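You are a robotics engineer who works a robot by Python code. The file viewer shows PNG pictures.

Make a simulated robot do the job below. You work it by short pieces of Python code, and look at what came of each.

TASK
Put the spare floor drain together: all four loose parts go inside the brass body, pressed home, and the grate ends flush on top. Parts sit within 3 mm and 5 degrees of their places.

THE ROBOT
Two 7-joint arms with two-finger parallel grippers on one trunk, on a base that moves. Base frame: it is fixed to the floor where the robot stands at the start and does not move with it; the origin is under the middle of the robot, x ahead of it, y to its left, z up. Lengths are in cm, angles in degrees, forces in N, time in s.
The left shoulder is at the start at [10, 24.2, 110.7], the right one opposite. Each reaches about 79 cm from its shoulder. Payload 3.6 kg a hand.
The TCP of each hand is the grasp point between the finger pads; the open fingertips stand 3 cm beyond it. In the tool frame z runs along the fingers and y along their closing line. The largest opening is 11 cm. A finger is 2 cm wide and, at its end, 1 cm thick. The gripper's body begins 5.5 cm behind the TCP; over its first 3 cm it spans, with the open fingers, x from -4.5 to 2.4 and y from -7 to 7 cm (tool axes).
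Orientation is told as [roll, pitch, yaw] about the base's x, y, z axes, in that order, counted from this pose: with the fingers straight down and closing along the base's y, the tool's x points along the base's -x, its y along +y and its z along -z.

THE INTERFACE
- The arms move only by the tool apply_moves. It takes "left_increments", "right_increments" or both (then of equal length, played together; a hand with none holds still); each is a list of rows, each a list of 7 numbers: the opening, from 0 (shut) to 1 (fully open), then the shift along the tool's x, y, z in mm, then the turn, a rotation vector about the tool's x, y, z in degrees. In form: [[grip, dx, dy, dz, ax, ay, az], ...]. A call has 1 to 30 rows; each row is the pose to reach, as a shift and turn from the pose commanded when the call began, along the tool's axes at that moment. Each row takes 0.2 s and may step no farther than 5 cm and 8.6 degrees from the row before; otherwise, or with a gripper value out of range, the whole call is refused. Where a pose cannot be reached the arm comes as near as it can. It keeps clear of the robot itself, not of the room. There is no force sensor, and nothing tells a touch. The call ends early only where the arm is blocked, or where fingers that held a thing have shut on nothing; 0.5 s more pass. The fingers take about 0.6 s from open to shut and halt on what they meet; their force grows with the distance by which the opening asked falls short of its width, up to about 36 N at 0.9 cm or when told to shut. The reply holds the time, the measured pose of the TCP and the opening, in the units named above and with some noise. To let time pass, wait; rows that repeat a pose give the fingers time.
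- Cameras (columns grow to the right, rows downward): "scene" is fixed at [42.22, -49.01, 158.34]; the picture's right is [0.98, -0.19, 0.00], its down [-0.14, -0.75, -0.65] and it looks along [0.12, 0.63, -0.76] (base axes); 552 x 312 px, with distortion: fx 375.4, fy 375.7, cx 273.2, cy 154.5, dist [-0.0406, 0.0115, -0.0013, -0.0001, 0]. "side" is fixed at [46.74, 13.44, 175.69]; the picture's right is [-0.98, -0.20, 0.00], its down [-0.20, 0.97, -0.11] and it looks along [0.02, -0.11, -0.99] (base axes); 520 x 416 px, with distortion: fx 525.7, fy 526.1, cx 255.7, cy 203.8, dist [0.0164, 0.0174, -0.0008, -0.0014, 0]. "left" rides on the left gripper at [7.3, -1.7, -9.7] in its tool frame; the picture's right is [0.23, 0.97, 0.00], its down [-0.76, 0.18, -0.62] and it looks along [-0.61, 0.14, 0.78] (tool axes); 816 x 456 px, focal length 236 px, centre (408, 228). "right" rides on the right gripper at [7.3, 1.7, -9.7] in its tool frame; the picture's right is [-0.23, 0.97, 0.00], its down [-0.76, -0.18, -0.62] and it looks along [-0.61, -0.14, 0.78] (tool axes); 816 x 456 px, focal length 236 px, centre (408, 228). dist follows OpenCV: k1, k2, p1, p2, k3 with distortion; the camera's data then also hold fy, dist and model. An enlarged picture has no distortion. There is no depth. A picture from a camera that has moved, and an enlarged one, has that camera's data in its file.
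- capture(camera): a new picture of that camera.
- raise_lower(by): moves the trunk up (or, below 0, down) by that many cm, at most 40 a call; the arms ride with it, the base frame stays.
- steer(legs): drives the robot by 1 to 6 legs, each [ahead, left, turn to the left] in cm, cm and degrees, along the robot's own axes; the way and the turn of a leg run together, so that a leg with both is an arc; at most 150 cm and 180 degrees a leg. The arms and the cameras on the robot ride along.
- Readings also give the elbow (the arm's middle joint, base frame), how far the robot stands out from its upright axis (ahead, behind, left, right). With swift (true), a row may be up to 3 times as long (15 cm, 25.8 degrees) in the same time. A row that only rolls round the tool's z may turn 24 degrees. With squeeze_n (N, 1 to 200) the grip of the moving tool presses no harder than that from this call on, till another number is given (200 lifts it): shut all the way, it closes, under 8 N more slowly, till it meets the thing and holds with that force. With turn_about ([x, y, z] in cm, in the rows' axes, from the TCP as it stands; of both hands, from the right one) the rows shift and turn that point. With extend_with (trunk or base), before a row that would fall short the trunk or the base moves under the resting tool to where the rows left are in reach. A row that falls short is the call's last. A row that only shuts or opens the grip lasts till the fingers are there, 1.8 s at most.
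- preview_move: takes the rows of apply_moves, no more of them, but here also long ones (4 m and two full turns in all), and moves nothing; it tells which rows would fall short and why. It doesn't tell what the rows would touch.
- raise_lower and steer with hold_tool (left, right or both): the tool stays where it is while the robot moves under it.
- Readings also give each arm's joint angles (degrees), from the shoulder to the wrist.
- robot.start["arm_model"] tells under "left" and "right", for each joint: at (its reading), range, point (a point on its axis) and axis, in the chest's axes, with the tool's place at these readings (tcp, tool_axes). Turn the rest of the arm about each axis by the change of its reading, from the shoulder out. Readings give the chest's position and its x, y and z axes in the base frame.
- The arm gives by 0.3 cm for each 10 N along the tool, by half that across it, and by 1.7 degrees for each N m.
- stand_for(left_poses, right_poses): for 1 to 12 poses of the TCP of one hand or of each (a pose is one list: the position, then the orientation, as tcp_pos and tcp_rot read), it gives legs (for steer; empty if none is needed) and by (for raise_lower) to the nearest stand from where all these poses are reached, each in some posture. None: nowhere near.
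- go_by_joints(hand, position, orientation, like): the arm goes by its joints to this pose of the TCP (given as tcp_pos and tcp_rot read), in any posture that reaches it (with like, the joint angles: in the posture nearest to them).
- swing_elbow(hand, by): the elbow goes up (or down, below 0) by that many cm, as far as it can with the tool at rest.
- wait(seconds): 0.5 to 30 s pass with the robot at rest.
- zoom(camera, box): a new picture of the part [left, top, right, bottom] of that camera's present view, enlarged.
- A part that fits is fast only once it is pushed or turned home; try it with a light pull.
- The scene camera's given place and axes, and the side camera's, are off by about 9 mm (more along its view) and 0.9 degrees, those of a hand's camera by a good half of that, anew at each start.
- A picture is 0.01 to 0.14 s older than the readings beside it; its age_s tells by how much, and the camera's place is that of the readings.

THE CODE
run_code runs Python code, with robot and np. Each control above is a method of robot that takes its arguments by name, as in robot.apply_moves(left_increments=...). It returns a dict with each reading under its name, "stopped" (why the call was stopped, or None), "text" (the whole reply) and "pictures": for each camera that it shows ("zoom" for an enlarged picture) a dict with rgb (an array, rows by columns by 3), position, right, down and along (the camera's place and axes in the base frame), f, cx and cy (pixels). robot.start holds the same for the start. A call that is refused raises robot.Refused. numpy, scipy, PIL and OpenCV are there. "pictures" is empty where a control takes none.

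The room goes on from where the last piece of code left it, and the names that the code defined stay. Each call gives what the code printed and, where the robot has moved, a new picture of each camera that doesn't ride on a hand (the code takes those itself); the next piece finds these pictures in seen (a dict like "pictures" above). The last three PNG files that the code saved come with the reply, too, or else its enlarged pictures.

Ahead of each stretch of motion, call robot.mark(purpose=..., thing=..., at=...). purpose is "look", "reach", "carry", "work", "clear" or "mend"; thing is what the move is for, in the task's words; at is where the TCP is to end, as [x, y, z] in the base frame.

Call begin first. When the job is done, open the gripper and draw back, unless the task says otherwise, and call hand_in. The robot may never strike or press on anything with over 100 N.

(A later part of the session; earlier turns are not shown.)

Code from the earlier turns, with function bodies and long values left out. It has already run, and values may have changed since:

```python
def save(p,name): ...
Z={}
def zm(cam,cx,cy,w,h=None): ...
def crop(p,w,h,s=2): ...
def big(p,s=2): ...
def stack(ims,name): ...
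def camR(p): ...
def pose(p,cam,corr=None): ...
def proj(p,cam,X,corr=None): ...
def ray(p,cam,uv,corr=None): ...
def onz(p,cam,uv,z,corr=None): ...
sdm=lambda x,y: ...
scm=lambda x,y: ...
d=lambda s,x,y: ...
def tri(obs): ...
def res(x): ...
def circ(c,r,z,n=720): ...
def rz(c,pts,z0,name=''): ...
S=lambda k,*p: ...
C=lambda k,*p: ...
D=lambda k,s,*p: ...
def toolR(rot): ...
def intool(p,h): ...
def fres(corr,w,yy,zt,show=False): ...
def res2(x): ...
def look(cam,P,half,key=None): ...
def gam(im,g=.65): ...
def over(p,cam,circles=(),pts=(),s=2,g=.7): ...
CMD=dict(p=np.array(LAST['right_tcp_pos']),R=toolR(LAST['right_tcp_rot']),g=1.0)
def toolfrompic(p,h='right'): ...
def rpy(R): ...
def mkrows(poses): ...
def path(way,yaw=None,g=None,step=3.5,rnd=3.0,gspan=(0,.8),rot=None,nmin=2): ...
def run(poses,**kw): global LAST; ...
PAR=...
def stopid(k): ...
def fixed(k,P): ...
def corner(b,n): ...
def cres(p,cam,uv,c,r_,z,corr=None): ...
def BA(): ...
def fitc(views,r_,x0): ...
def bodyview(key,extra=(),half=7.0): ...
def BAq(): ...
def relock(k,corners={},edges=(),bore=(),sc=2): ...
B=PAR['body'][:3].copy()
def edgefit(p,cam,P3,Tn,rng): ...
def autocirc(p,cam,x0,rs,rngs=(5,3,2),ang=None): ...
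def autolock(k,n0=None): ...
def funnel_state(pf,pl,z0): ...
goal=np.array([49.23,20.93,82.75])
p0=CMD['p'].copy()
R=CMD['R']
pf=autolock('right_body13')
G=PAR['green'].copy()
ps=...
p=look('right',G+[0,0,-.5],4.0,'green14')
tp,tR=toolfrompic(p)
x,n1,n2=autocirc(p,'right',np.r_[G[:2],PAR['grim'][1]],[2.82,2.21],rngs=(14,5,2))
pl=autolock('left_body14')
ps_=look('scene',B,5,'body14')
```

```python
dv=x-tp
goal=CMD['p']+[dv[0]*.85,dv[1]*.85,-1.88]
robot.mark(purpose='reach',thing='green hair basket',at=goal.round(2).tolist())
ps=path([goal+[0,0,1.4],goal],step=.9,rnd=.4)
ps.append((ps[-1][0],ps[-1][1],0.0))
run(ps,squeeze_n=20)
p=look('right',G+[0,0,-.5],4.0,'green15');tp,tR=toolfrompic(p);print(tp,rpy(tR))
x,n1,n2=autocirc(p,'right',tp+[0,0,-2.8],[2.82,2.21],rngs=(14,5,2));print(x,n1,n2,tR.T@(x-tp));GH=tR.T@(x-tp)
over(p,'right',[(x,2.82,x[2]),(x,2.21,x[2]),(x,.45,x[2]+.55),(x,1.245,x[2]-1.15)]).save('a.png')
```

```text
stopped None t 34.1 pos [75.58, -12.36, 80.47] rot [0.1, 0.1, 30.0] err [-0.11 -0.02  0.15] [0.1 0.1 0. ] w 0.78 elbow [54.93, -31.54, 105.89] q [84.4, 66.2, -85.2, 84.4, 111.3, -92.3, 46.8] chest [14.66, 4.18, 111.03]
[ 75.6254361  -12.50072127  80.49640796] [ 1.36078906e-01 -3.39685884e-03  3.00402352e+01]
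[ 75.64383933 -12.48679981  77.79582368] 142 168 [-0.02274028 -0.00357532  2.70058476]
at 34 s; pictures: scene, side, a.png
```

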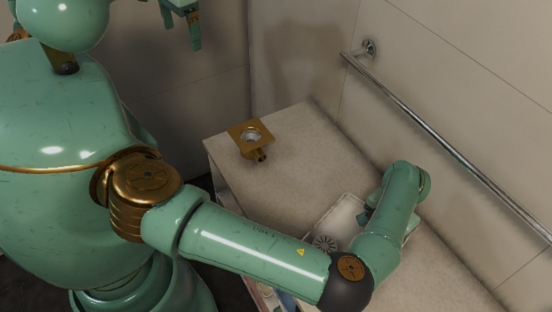

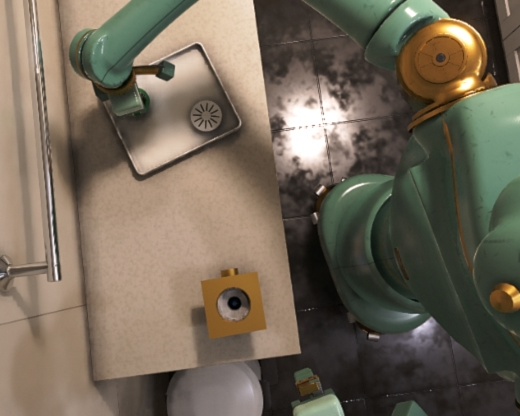

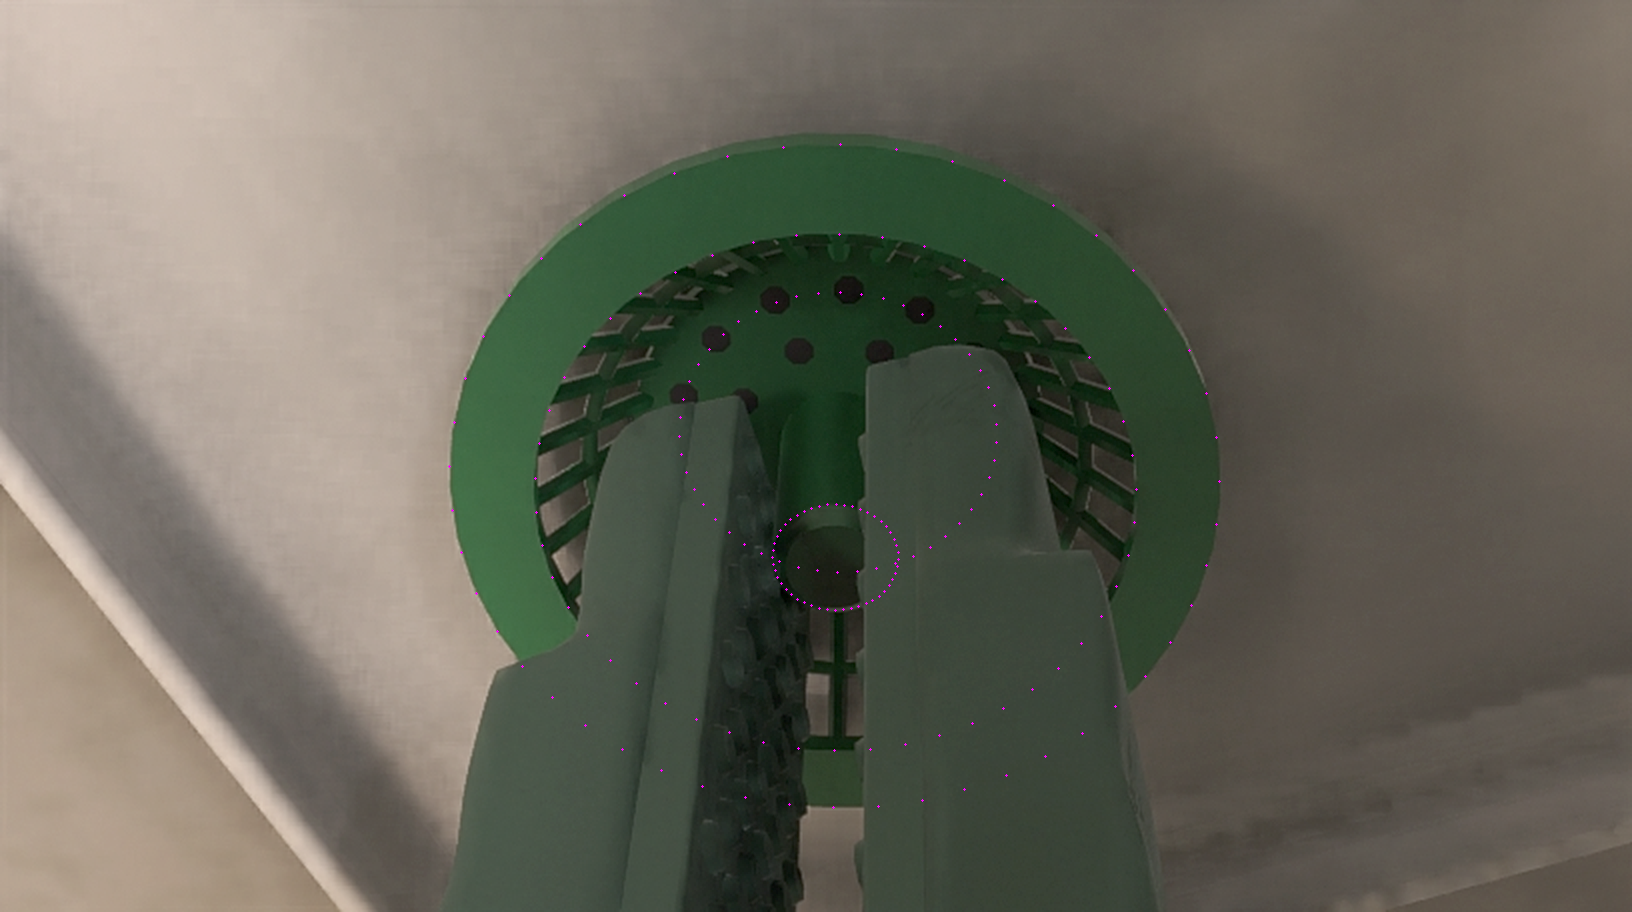

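```python
robot.mark(purpose='carry',thing='green hair basket',at=[49.2,20.94,86.5])
run(path([CMD['p']+[-.2,.1,3.0],[53.5,14.8,89.2],[49.2,20.94,88.9],[49.2,20.94,86.5]],step=4.4,rnd=2.2))
bodyview('body16',[(B,2.82,B[2]+.6),(B,2.21,B[2]+.6)])
pf=autolock('right_body16');tp,tR=toolfrompic(pf);print(tp,tp-CMD['p'])
x,n1,n2=autocirc(pf,'right',tp+tR@GH,[2.82,2.21]);print((x-B).round(3),n1,n2,tR.T@(x-tp))
```

```text
stopped None t 37.9 pos [49.31, 20.97, 86.51] rot [0.1, 0.0, 30.0] err [0.11 0.03 0.01] [0.1 0.  0. ] w 0.78 elbow [58.51, -6.2, 108.5] q [99.2, 18.6, -95.0, 102.1, 117.0, -102.0, 116.3] chest [14.67, 4.2, 111.04]
pic tcp [49.19 20.9  86.6 ] [ 0.07 -0.04 29.98]
right_body16 fix [ 0.13  0.06 -0.04  0.   -0.03  0.05] 169 188
[49.31880701 20.9565459  86.56283888] [0.11880701 0.0165459  0.06283888]
[0.148 0.031 0.666] 141 172 [-0.02335363 -0.00534704  2.70289198]
at 38 s; pictures: scene, side, a.png, b.png
```

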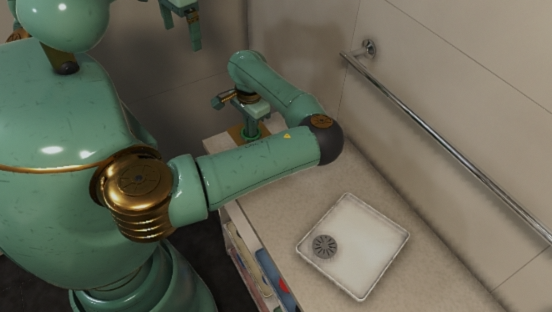

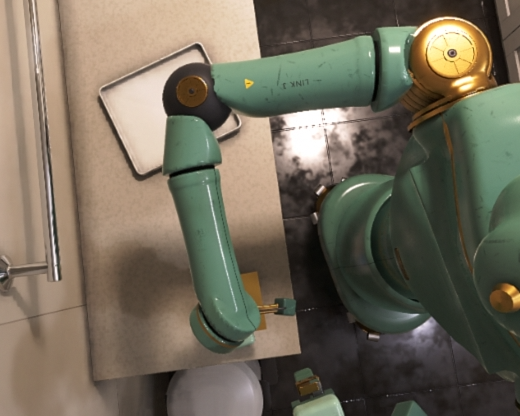

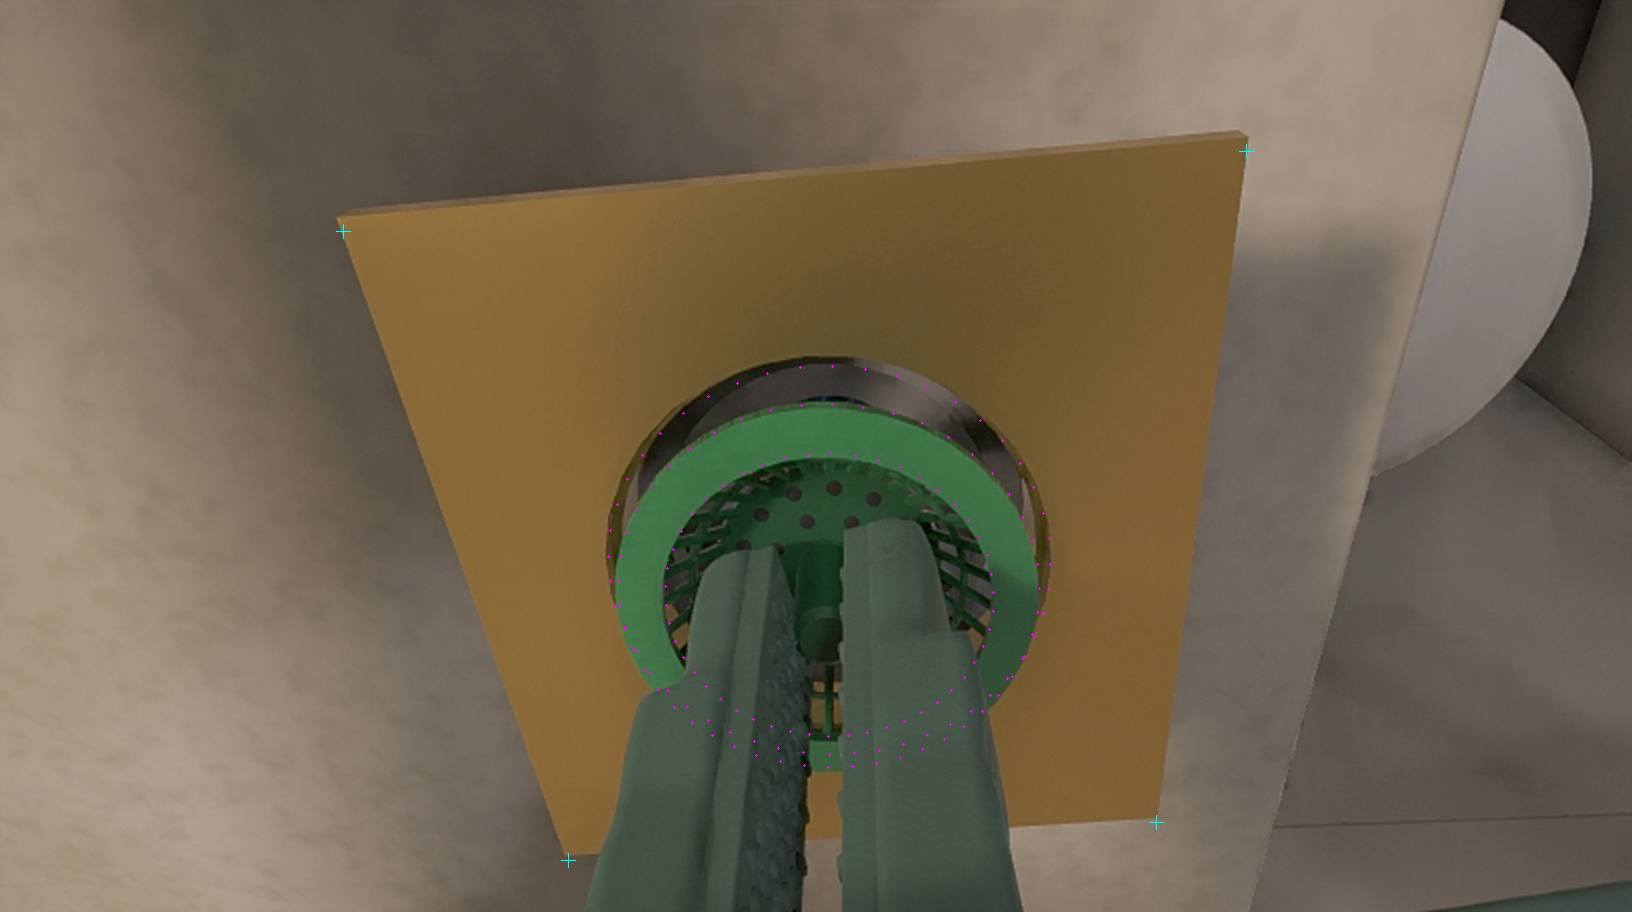

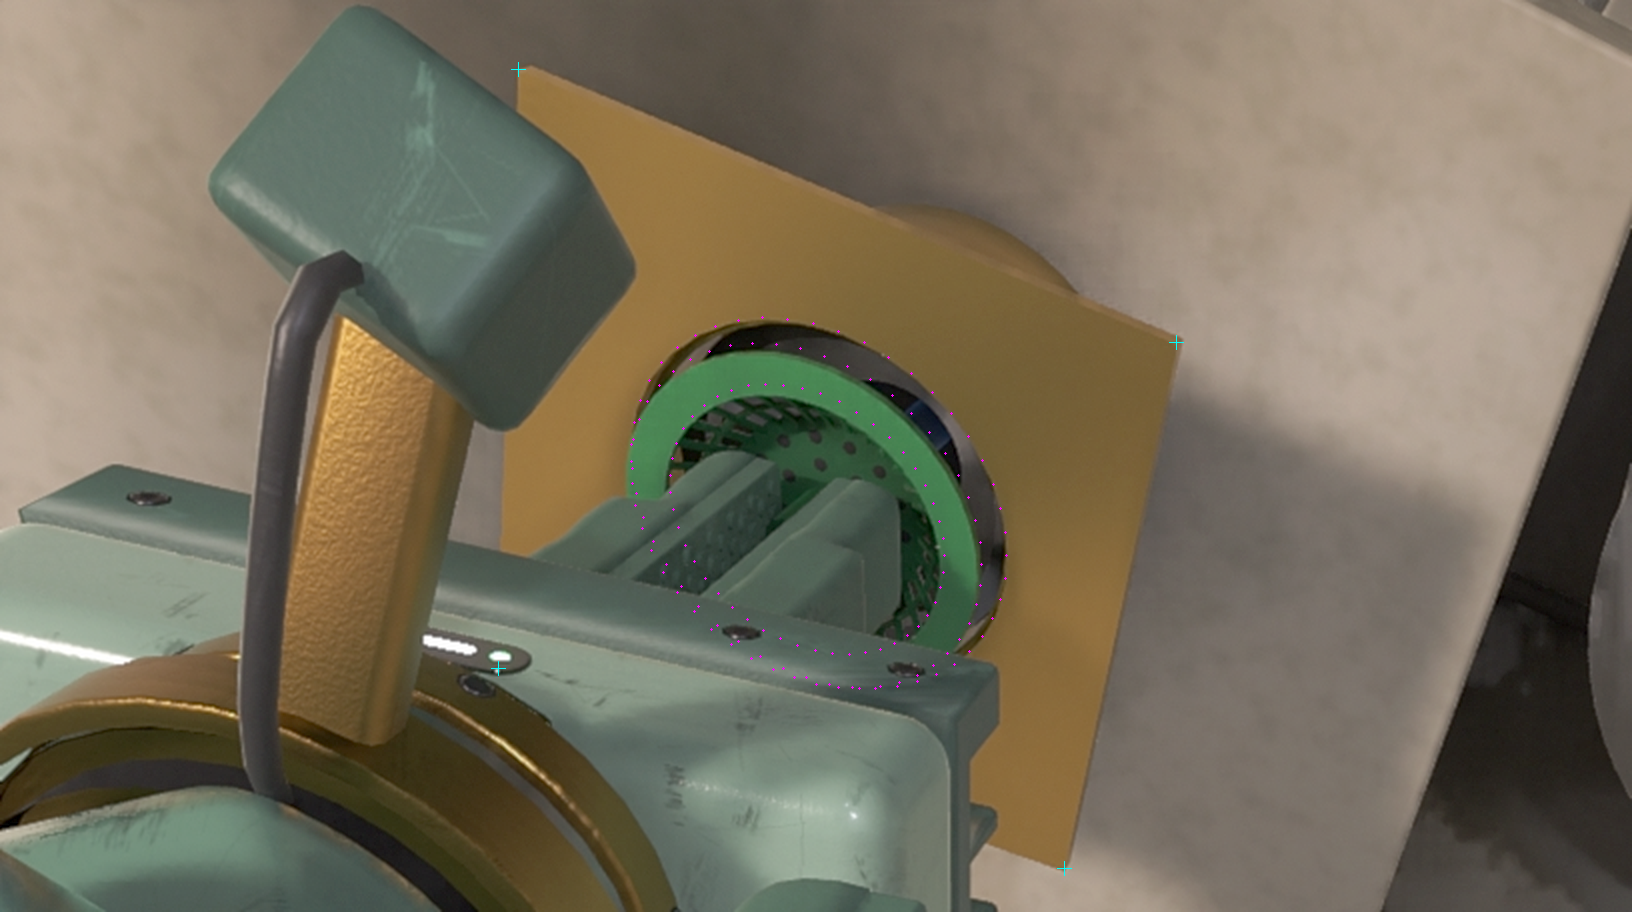

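```python
goal=CMD['p']+[-0.11,-0.03,-1.35]
robot.mark(purpose='carry',thing='green hair basket',at=[49.18,20.93,84.6])
run(path([goal+[0,0,1.0],goal],step=.6,rnd=.3))
bodyview('body17')
pf=autolock('right_body17');tp,tR=toolfrompic(pf);print(tp,tp-CMD['p'])
x,n1,n2=autocirc(pf,'right',tp+tR@GH,[2.82,2.21]);print((x-B).round(3),n1,n2,tR.T@(x-tp))
if x[2]-B[2]<-.45 and np.linalg.norm(tR.T@(x-tp)-GH)<.08:
    robot.mark(purpose='work',thing='green hair basket',at=[49.18,20.93,84.6])
    run(path([CMD['p']+[0,0,(B[2]-1.3-x[2])-.5]],nmin=4))
    bodyview('body18',[(B,2.82,B[2]-1.3),(B,2.21,B[2]-1.3)])
    pf=autolock('right_body18');tp,tR=toolfrompic(pf);print(tp,tp-CMD['p'])
    x,n1,n2=autocirc(pf,'right',tp+tR@GH,[2.82,2.21]);print((x-B).round(3),n1,n2,tR.T@(x-tp))
```

```text
stopped None t 38.8 pos [48.93, 20.94, 85.39] rot [0.1, 0.0, 30.0] err [-0.16  0.03  0.24] [0.1 0.  0. ] w 0.78 elbow [58.5, -6.26, 107.9] q [97.9, 18.5, -95.5, 102.2, 115.1, -101.2, 116.3] chest [14.67, 4.19, 111.05]
pic tcp [49.11 20.81 85.58] [ 0.11 -0.08 30.03]
right_body17 fix [-0.06  0.1  -0.1   0.02 -0.03 -0.02] 178 194
[49.05463212 20.90981974 85.47380451] [-3.53678759e-02 -1.80259564e-04  3.23804510e-01]
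[-0.063  0.001 -0.449] 117 169 [-0.07519956 -0.02085226  2.72835362]
at 39 s; pictures: scene, side, a.png, b.png
```

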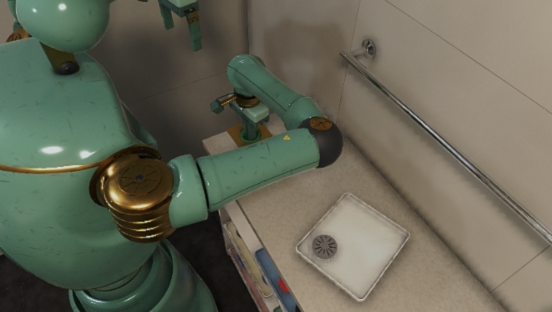

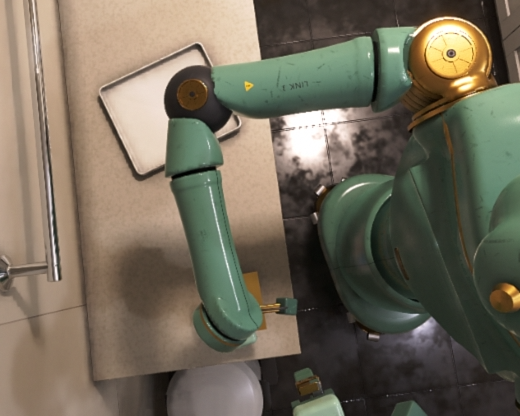

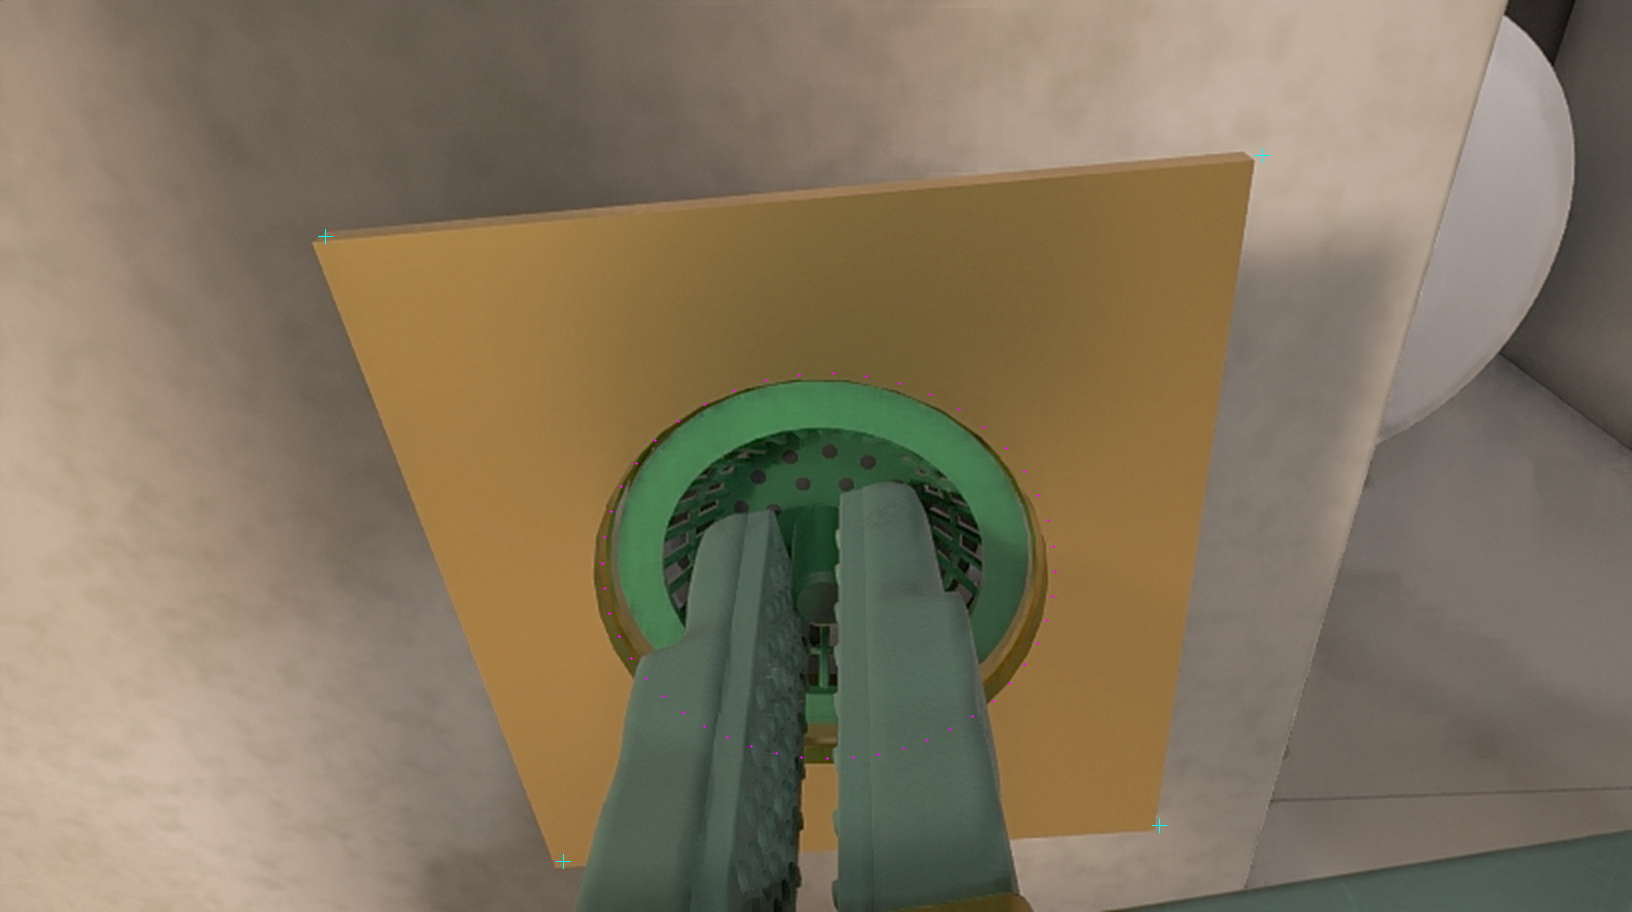

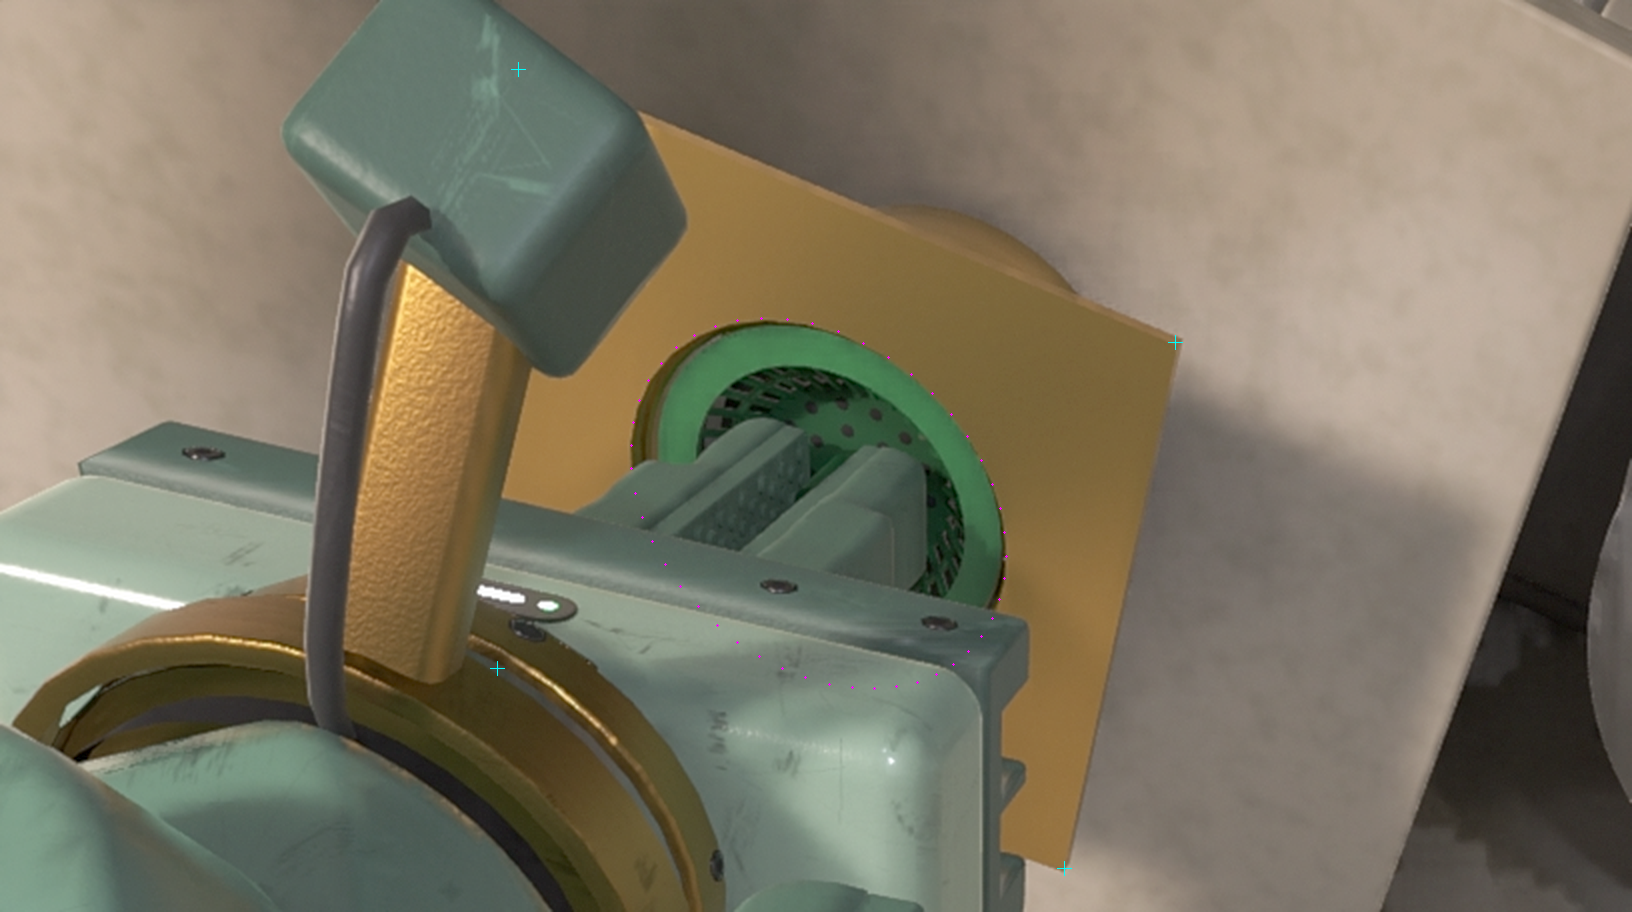

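```python
p=look('right',B+[0,0,-.8],4.0,'green17')
over(intool(p,'right'),'right',[(GH,2.82,GH[2]),(GH,2.21,GH[2]),(GH,.45,GH[2]-.55),(GH,1.245,GH[2]+1.15)]).save('a.png')
ps_=look('scene',B,5,'body17');over(ps_,'scene',[(B,2.82,B[2]-.45),(B,3.06,B[2])],s=3).save('b.png')
```

```text
at 39 s; pictures: a.png, b.png
```

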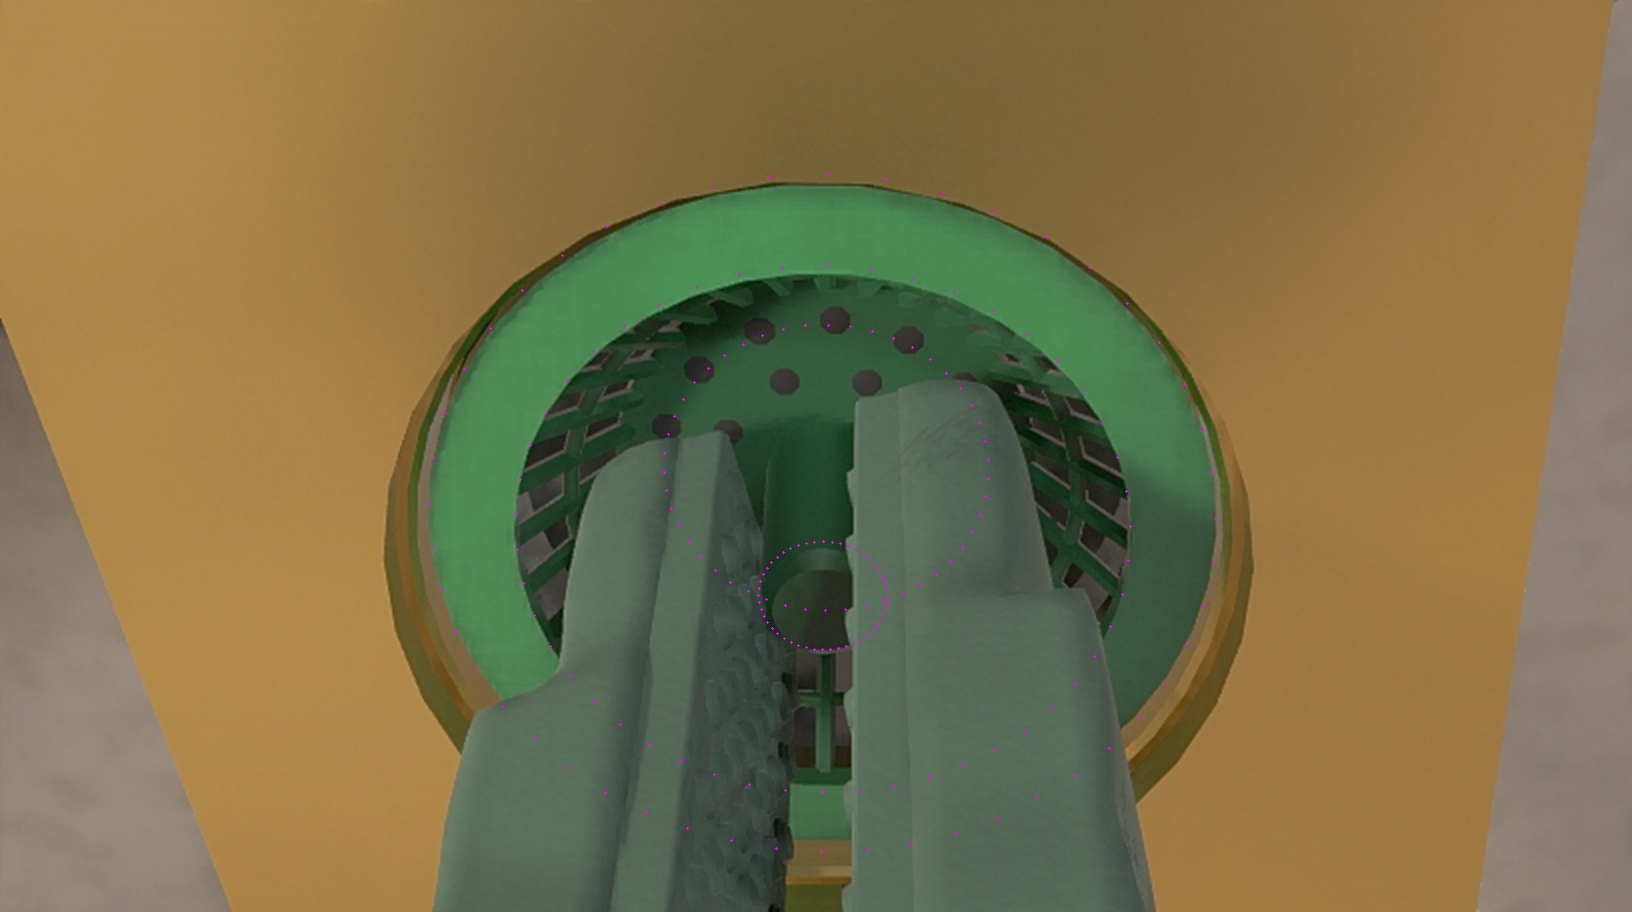

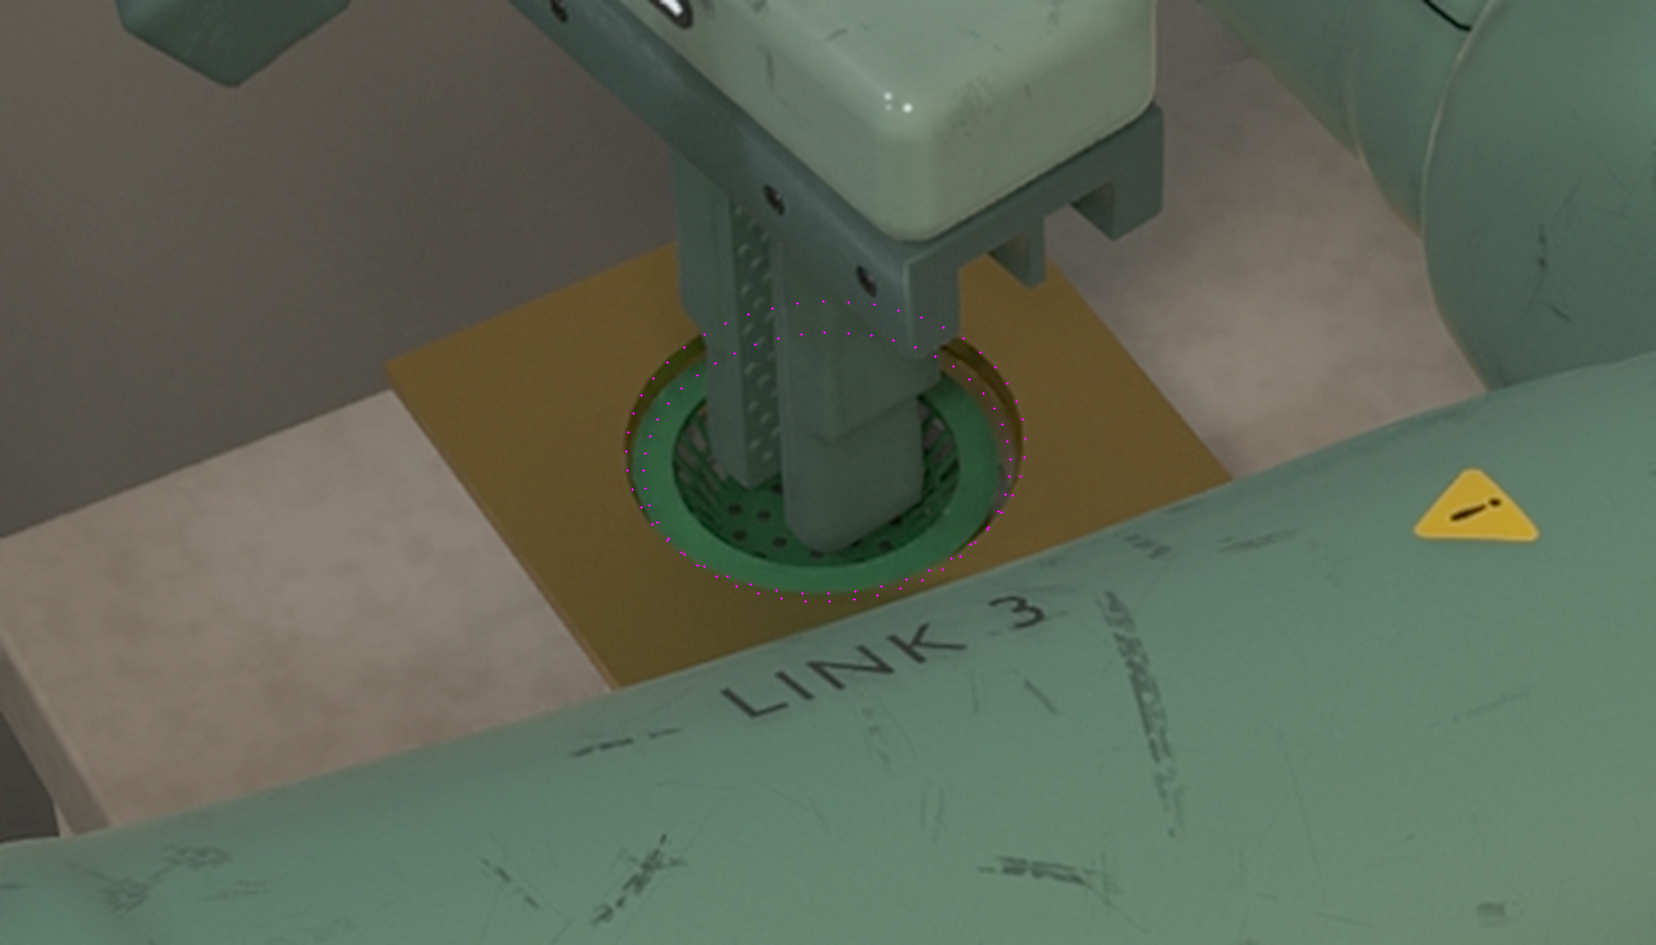

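```python
robot.mark(purpose='carry',thing='green hair basket',at=[49.2,20.94,84.6])
p0=CMD['p'].copy();R=CMD['R']
run([(p0+[.12,.04,.08],R,0),(p0+[.14,.05,0],R,0),(p0+[.13,.04,-.2],R,0)])
p=look('right',B,7,'body18');pf=autolock('right_body18');tp,tR=toolfrompic(pf);print(tp,tp-CMD['p'])
x,n1,n2=autocirc(pf,'right',tp+tR@GH,[2.21]);print((x-B).round(3),n1,n2,tR.T@(x-tp))
p=look('right',B+[0,0,-.8],4.0,'green18')
over(intool(p,'right'),'right',[(GH,2.82,GH[2]),(GH,2.21,GH[2]),(GH,.45,GH[2]-.55),(GH,1.245,GH[2]+1.15)]).save('a.png')
ps_=look('scene',B,5,'body18');over(ps_,'scene',[(B,2.82,x[2]),(B,2.21,x[2]),(B,3.06,B[2])],s=3).save('b.png')
```

```text
stopped None t 39.8 pos [49.37, 21.05, 85.07] rot [0.2, 0.0, 29.9] err [0.15 0.1  0.12] [ 0.2  0.  -0.1] w 0.78 elbow [58.35, -6.44, 107.97] q [97.5, 18.4, -95.6, 101.6, 114.8, -101.0, 115.7] chest [14.67, 4.19, 111.04]
right_body18 fix [ 0.04  0.04 -0.03  0.02 -0.05  0.  ] 171 196
[49.28349708 20.98224031 85.1452663 ] [0.06349708 0.03224031 0.1952663 ]
[ 0.168  0.074 -0.757] 57 83 [-0.08402182 -0.01930038  2.70811266]
at 40 s; pictures: scene, side, a.png, b.png
```

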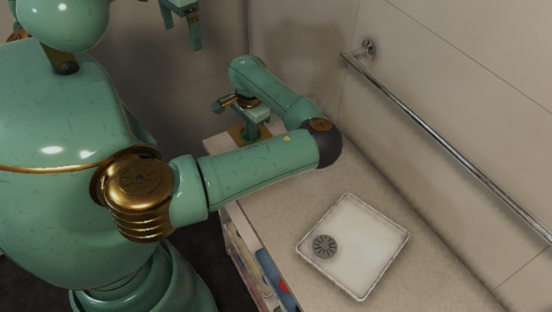

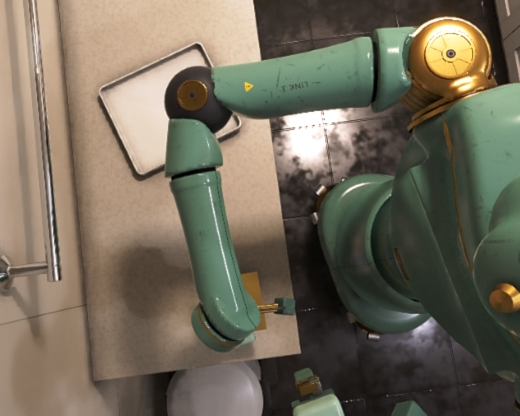

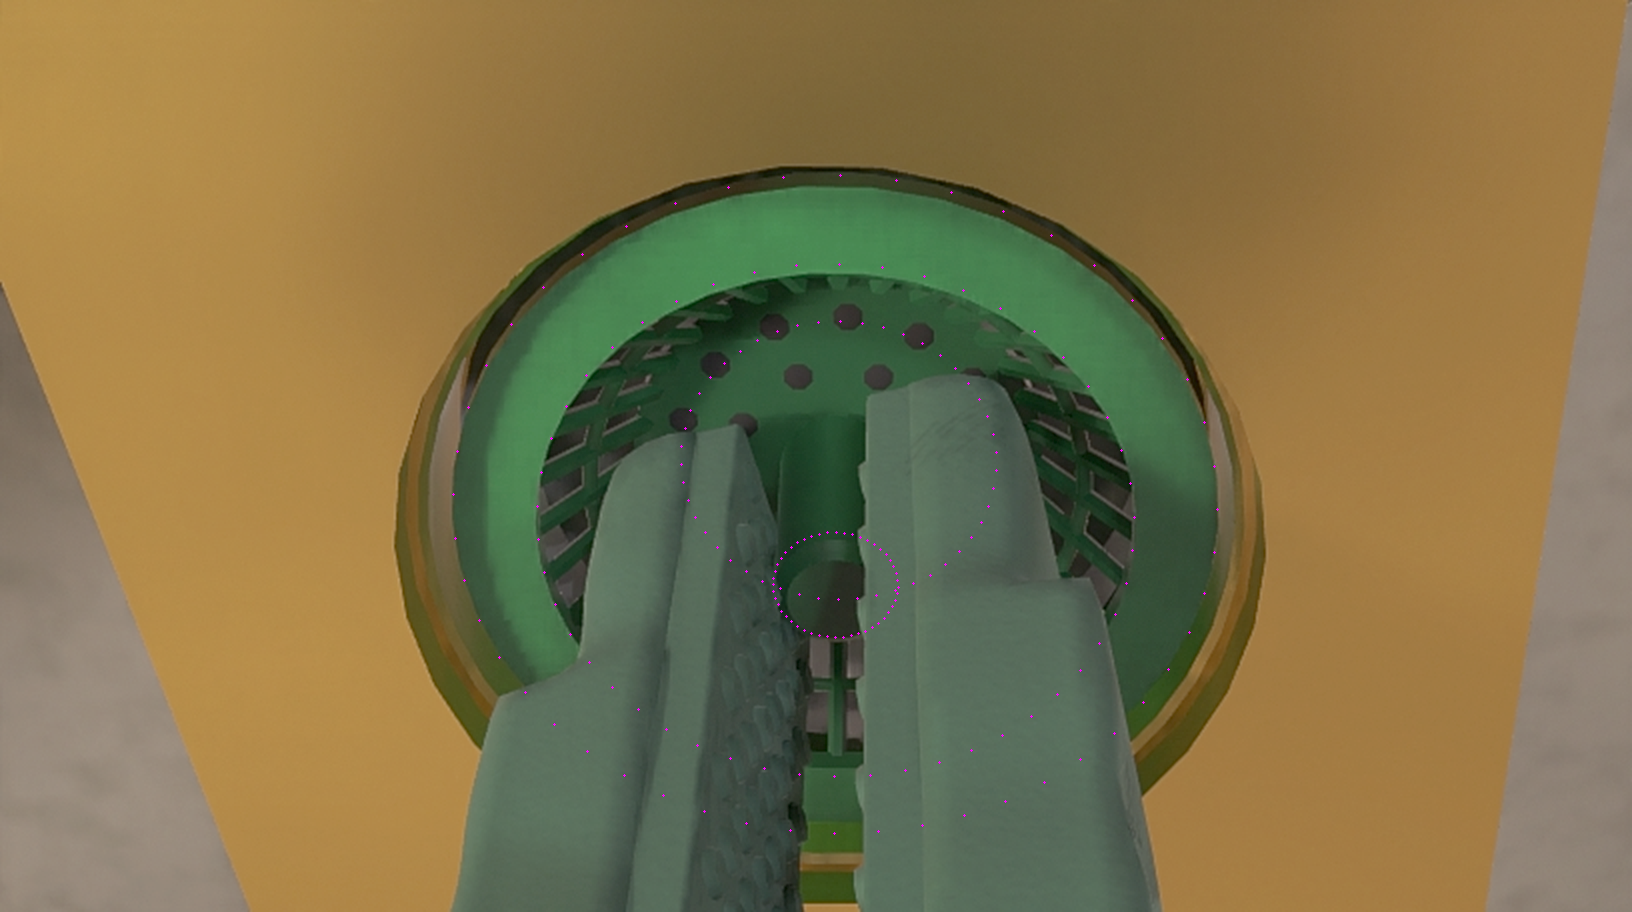

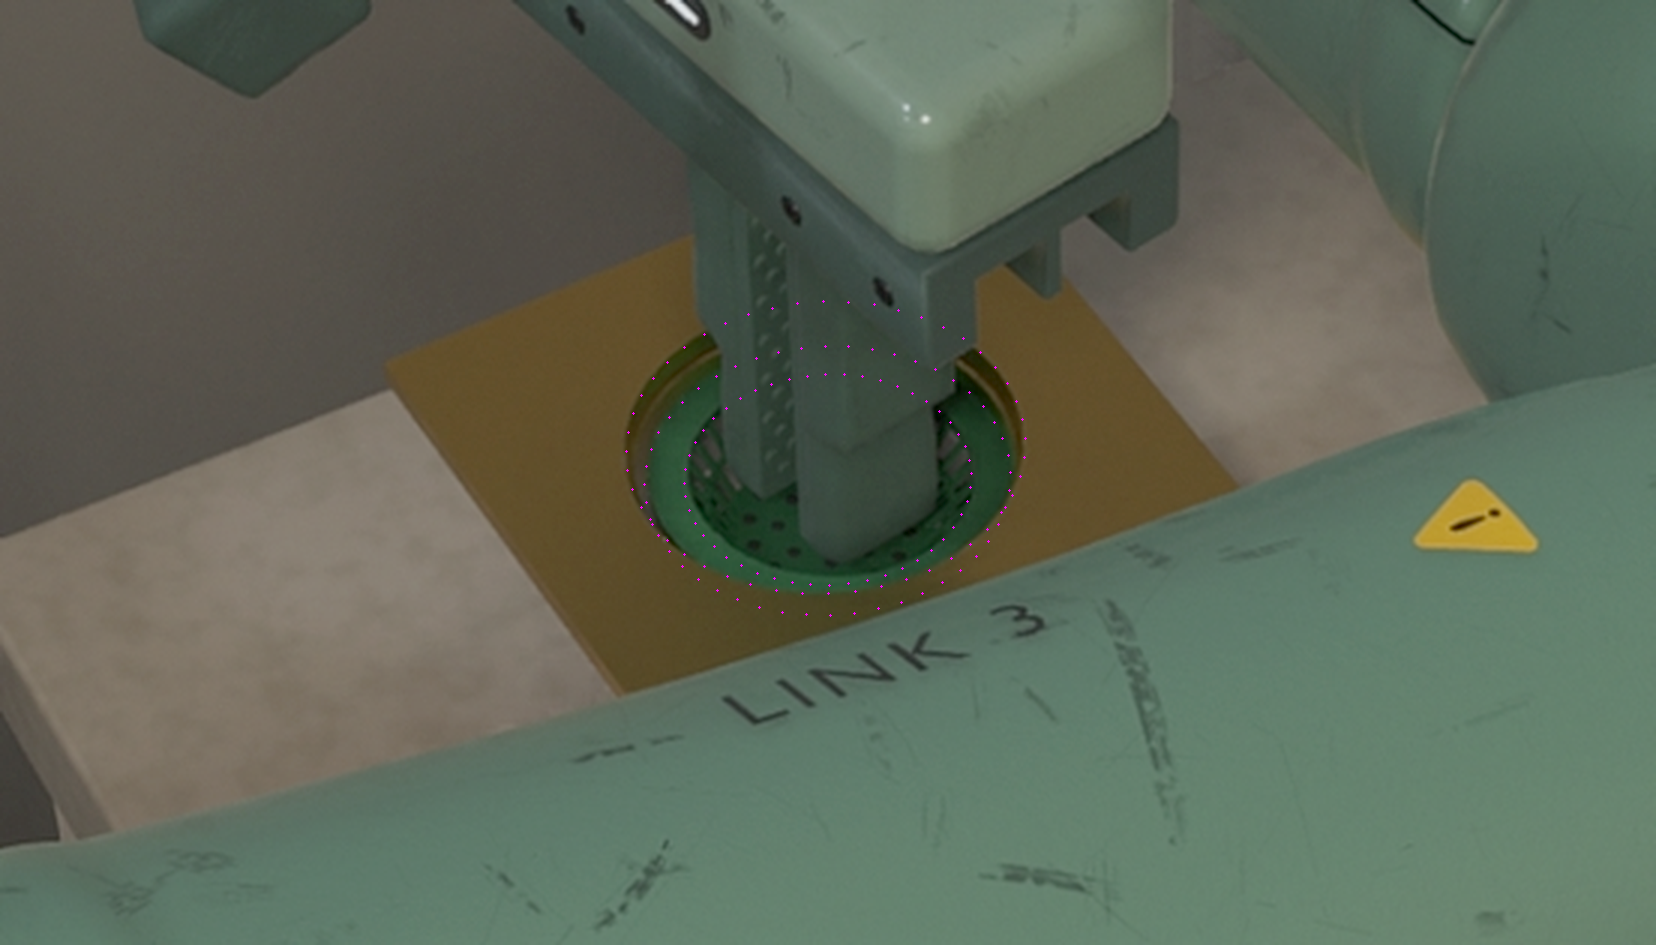

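```python
robot.mark(purpose='work',thing='green hair basket',at=[49.2,20.94,84.6])
run(path([[49.19,20.92,83.95]],nmin=4))
p=look('right',B,7,'body19');pf=autolock('right_body19');tp,tR=toolfrompic(pf);print(tp,tp-CMD['p'])
x,n1,n2=autocirc(pf,'right',tp+tR@GH,[2.21]);print((x-B).round(3),n1,n2,tR.T@(x-tp))
p=look('right',B+[0,0,-.8],4.0,'green19')
over(intool(p,'right'),'right',[(GH,2.82,GH[2]),(GH,2.21,GH[2]),(GH,.45,GH[2]-.55),(GH,1.245,GH[2]+1.15)]).save('a.png')
ps_=look('scene',B,5,'body19');over(ps_,'scene',[(B,2.82,B[2]-1.3),(B,2.21,B[2]-1.3),(B,3.06,B[2])],s=3).save('b.png')
```

```text
stopped None t 40.8 pos [49.16, 20.94, 84.49] rot [0.2, -0.1, 30.0] err [-0.03  0.02  0.54] [ 0.2 -0.1  0. ] w 0.78 elbow [58.31, -6.3, 107.39] q [96.7, 18.4, -95.9, 101.7, 113.5, -100.4, 115.6] chest [14.59, 4.28, 111.03]
right_body19 fix [ 0.06  0.16 -0.    0.05 -0.05  0.09] 178 200
[49.13706204 20.90754679 84.54764352] [-0.05293796 -0.01245321  0.59764352]
[ 0.059  0.012 -1.498] 43 82 [-0.11246654 -0.02851209  2.85190721]
at 41 s; pictures: scene, side, a.png, b.png
```

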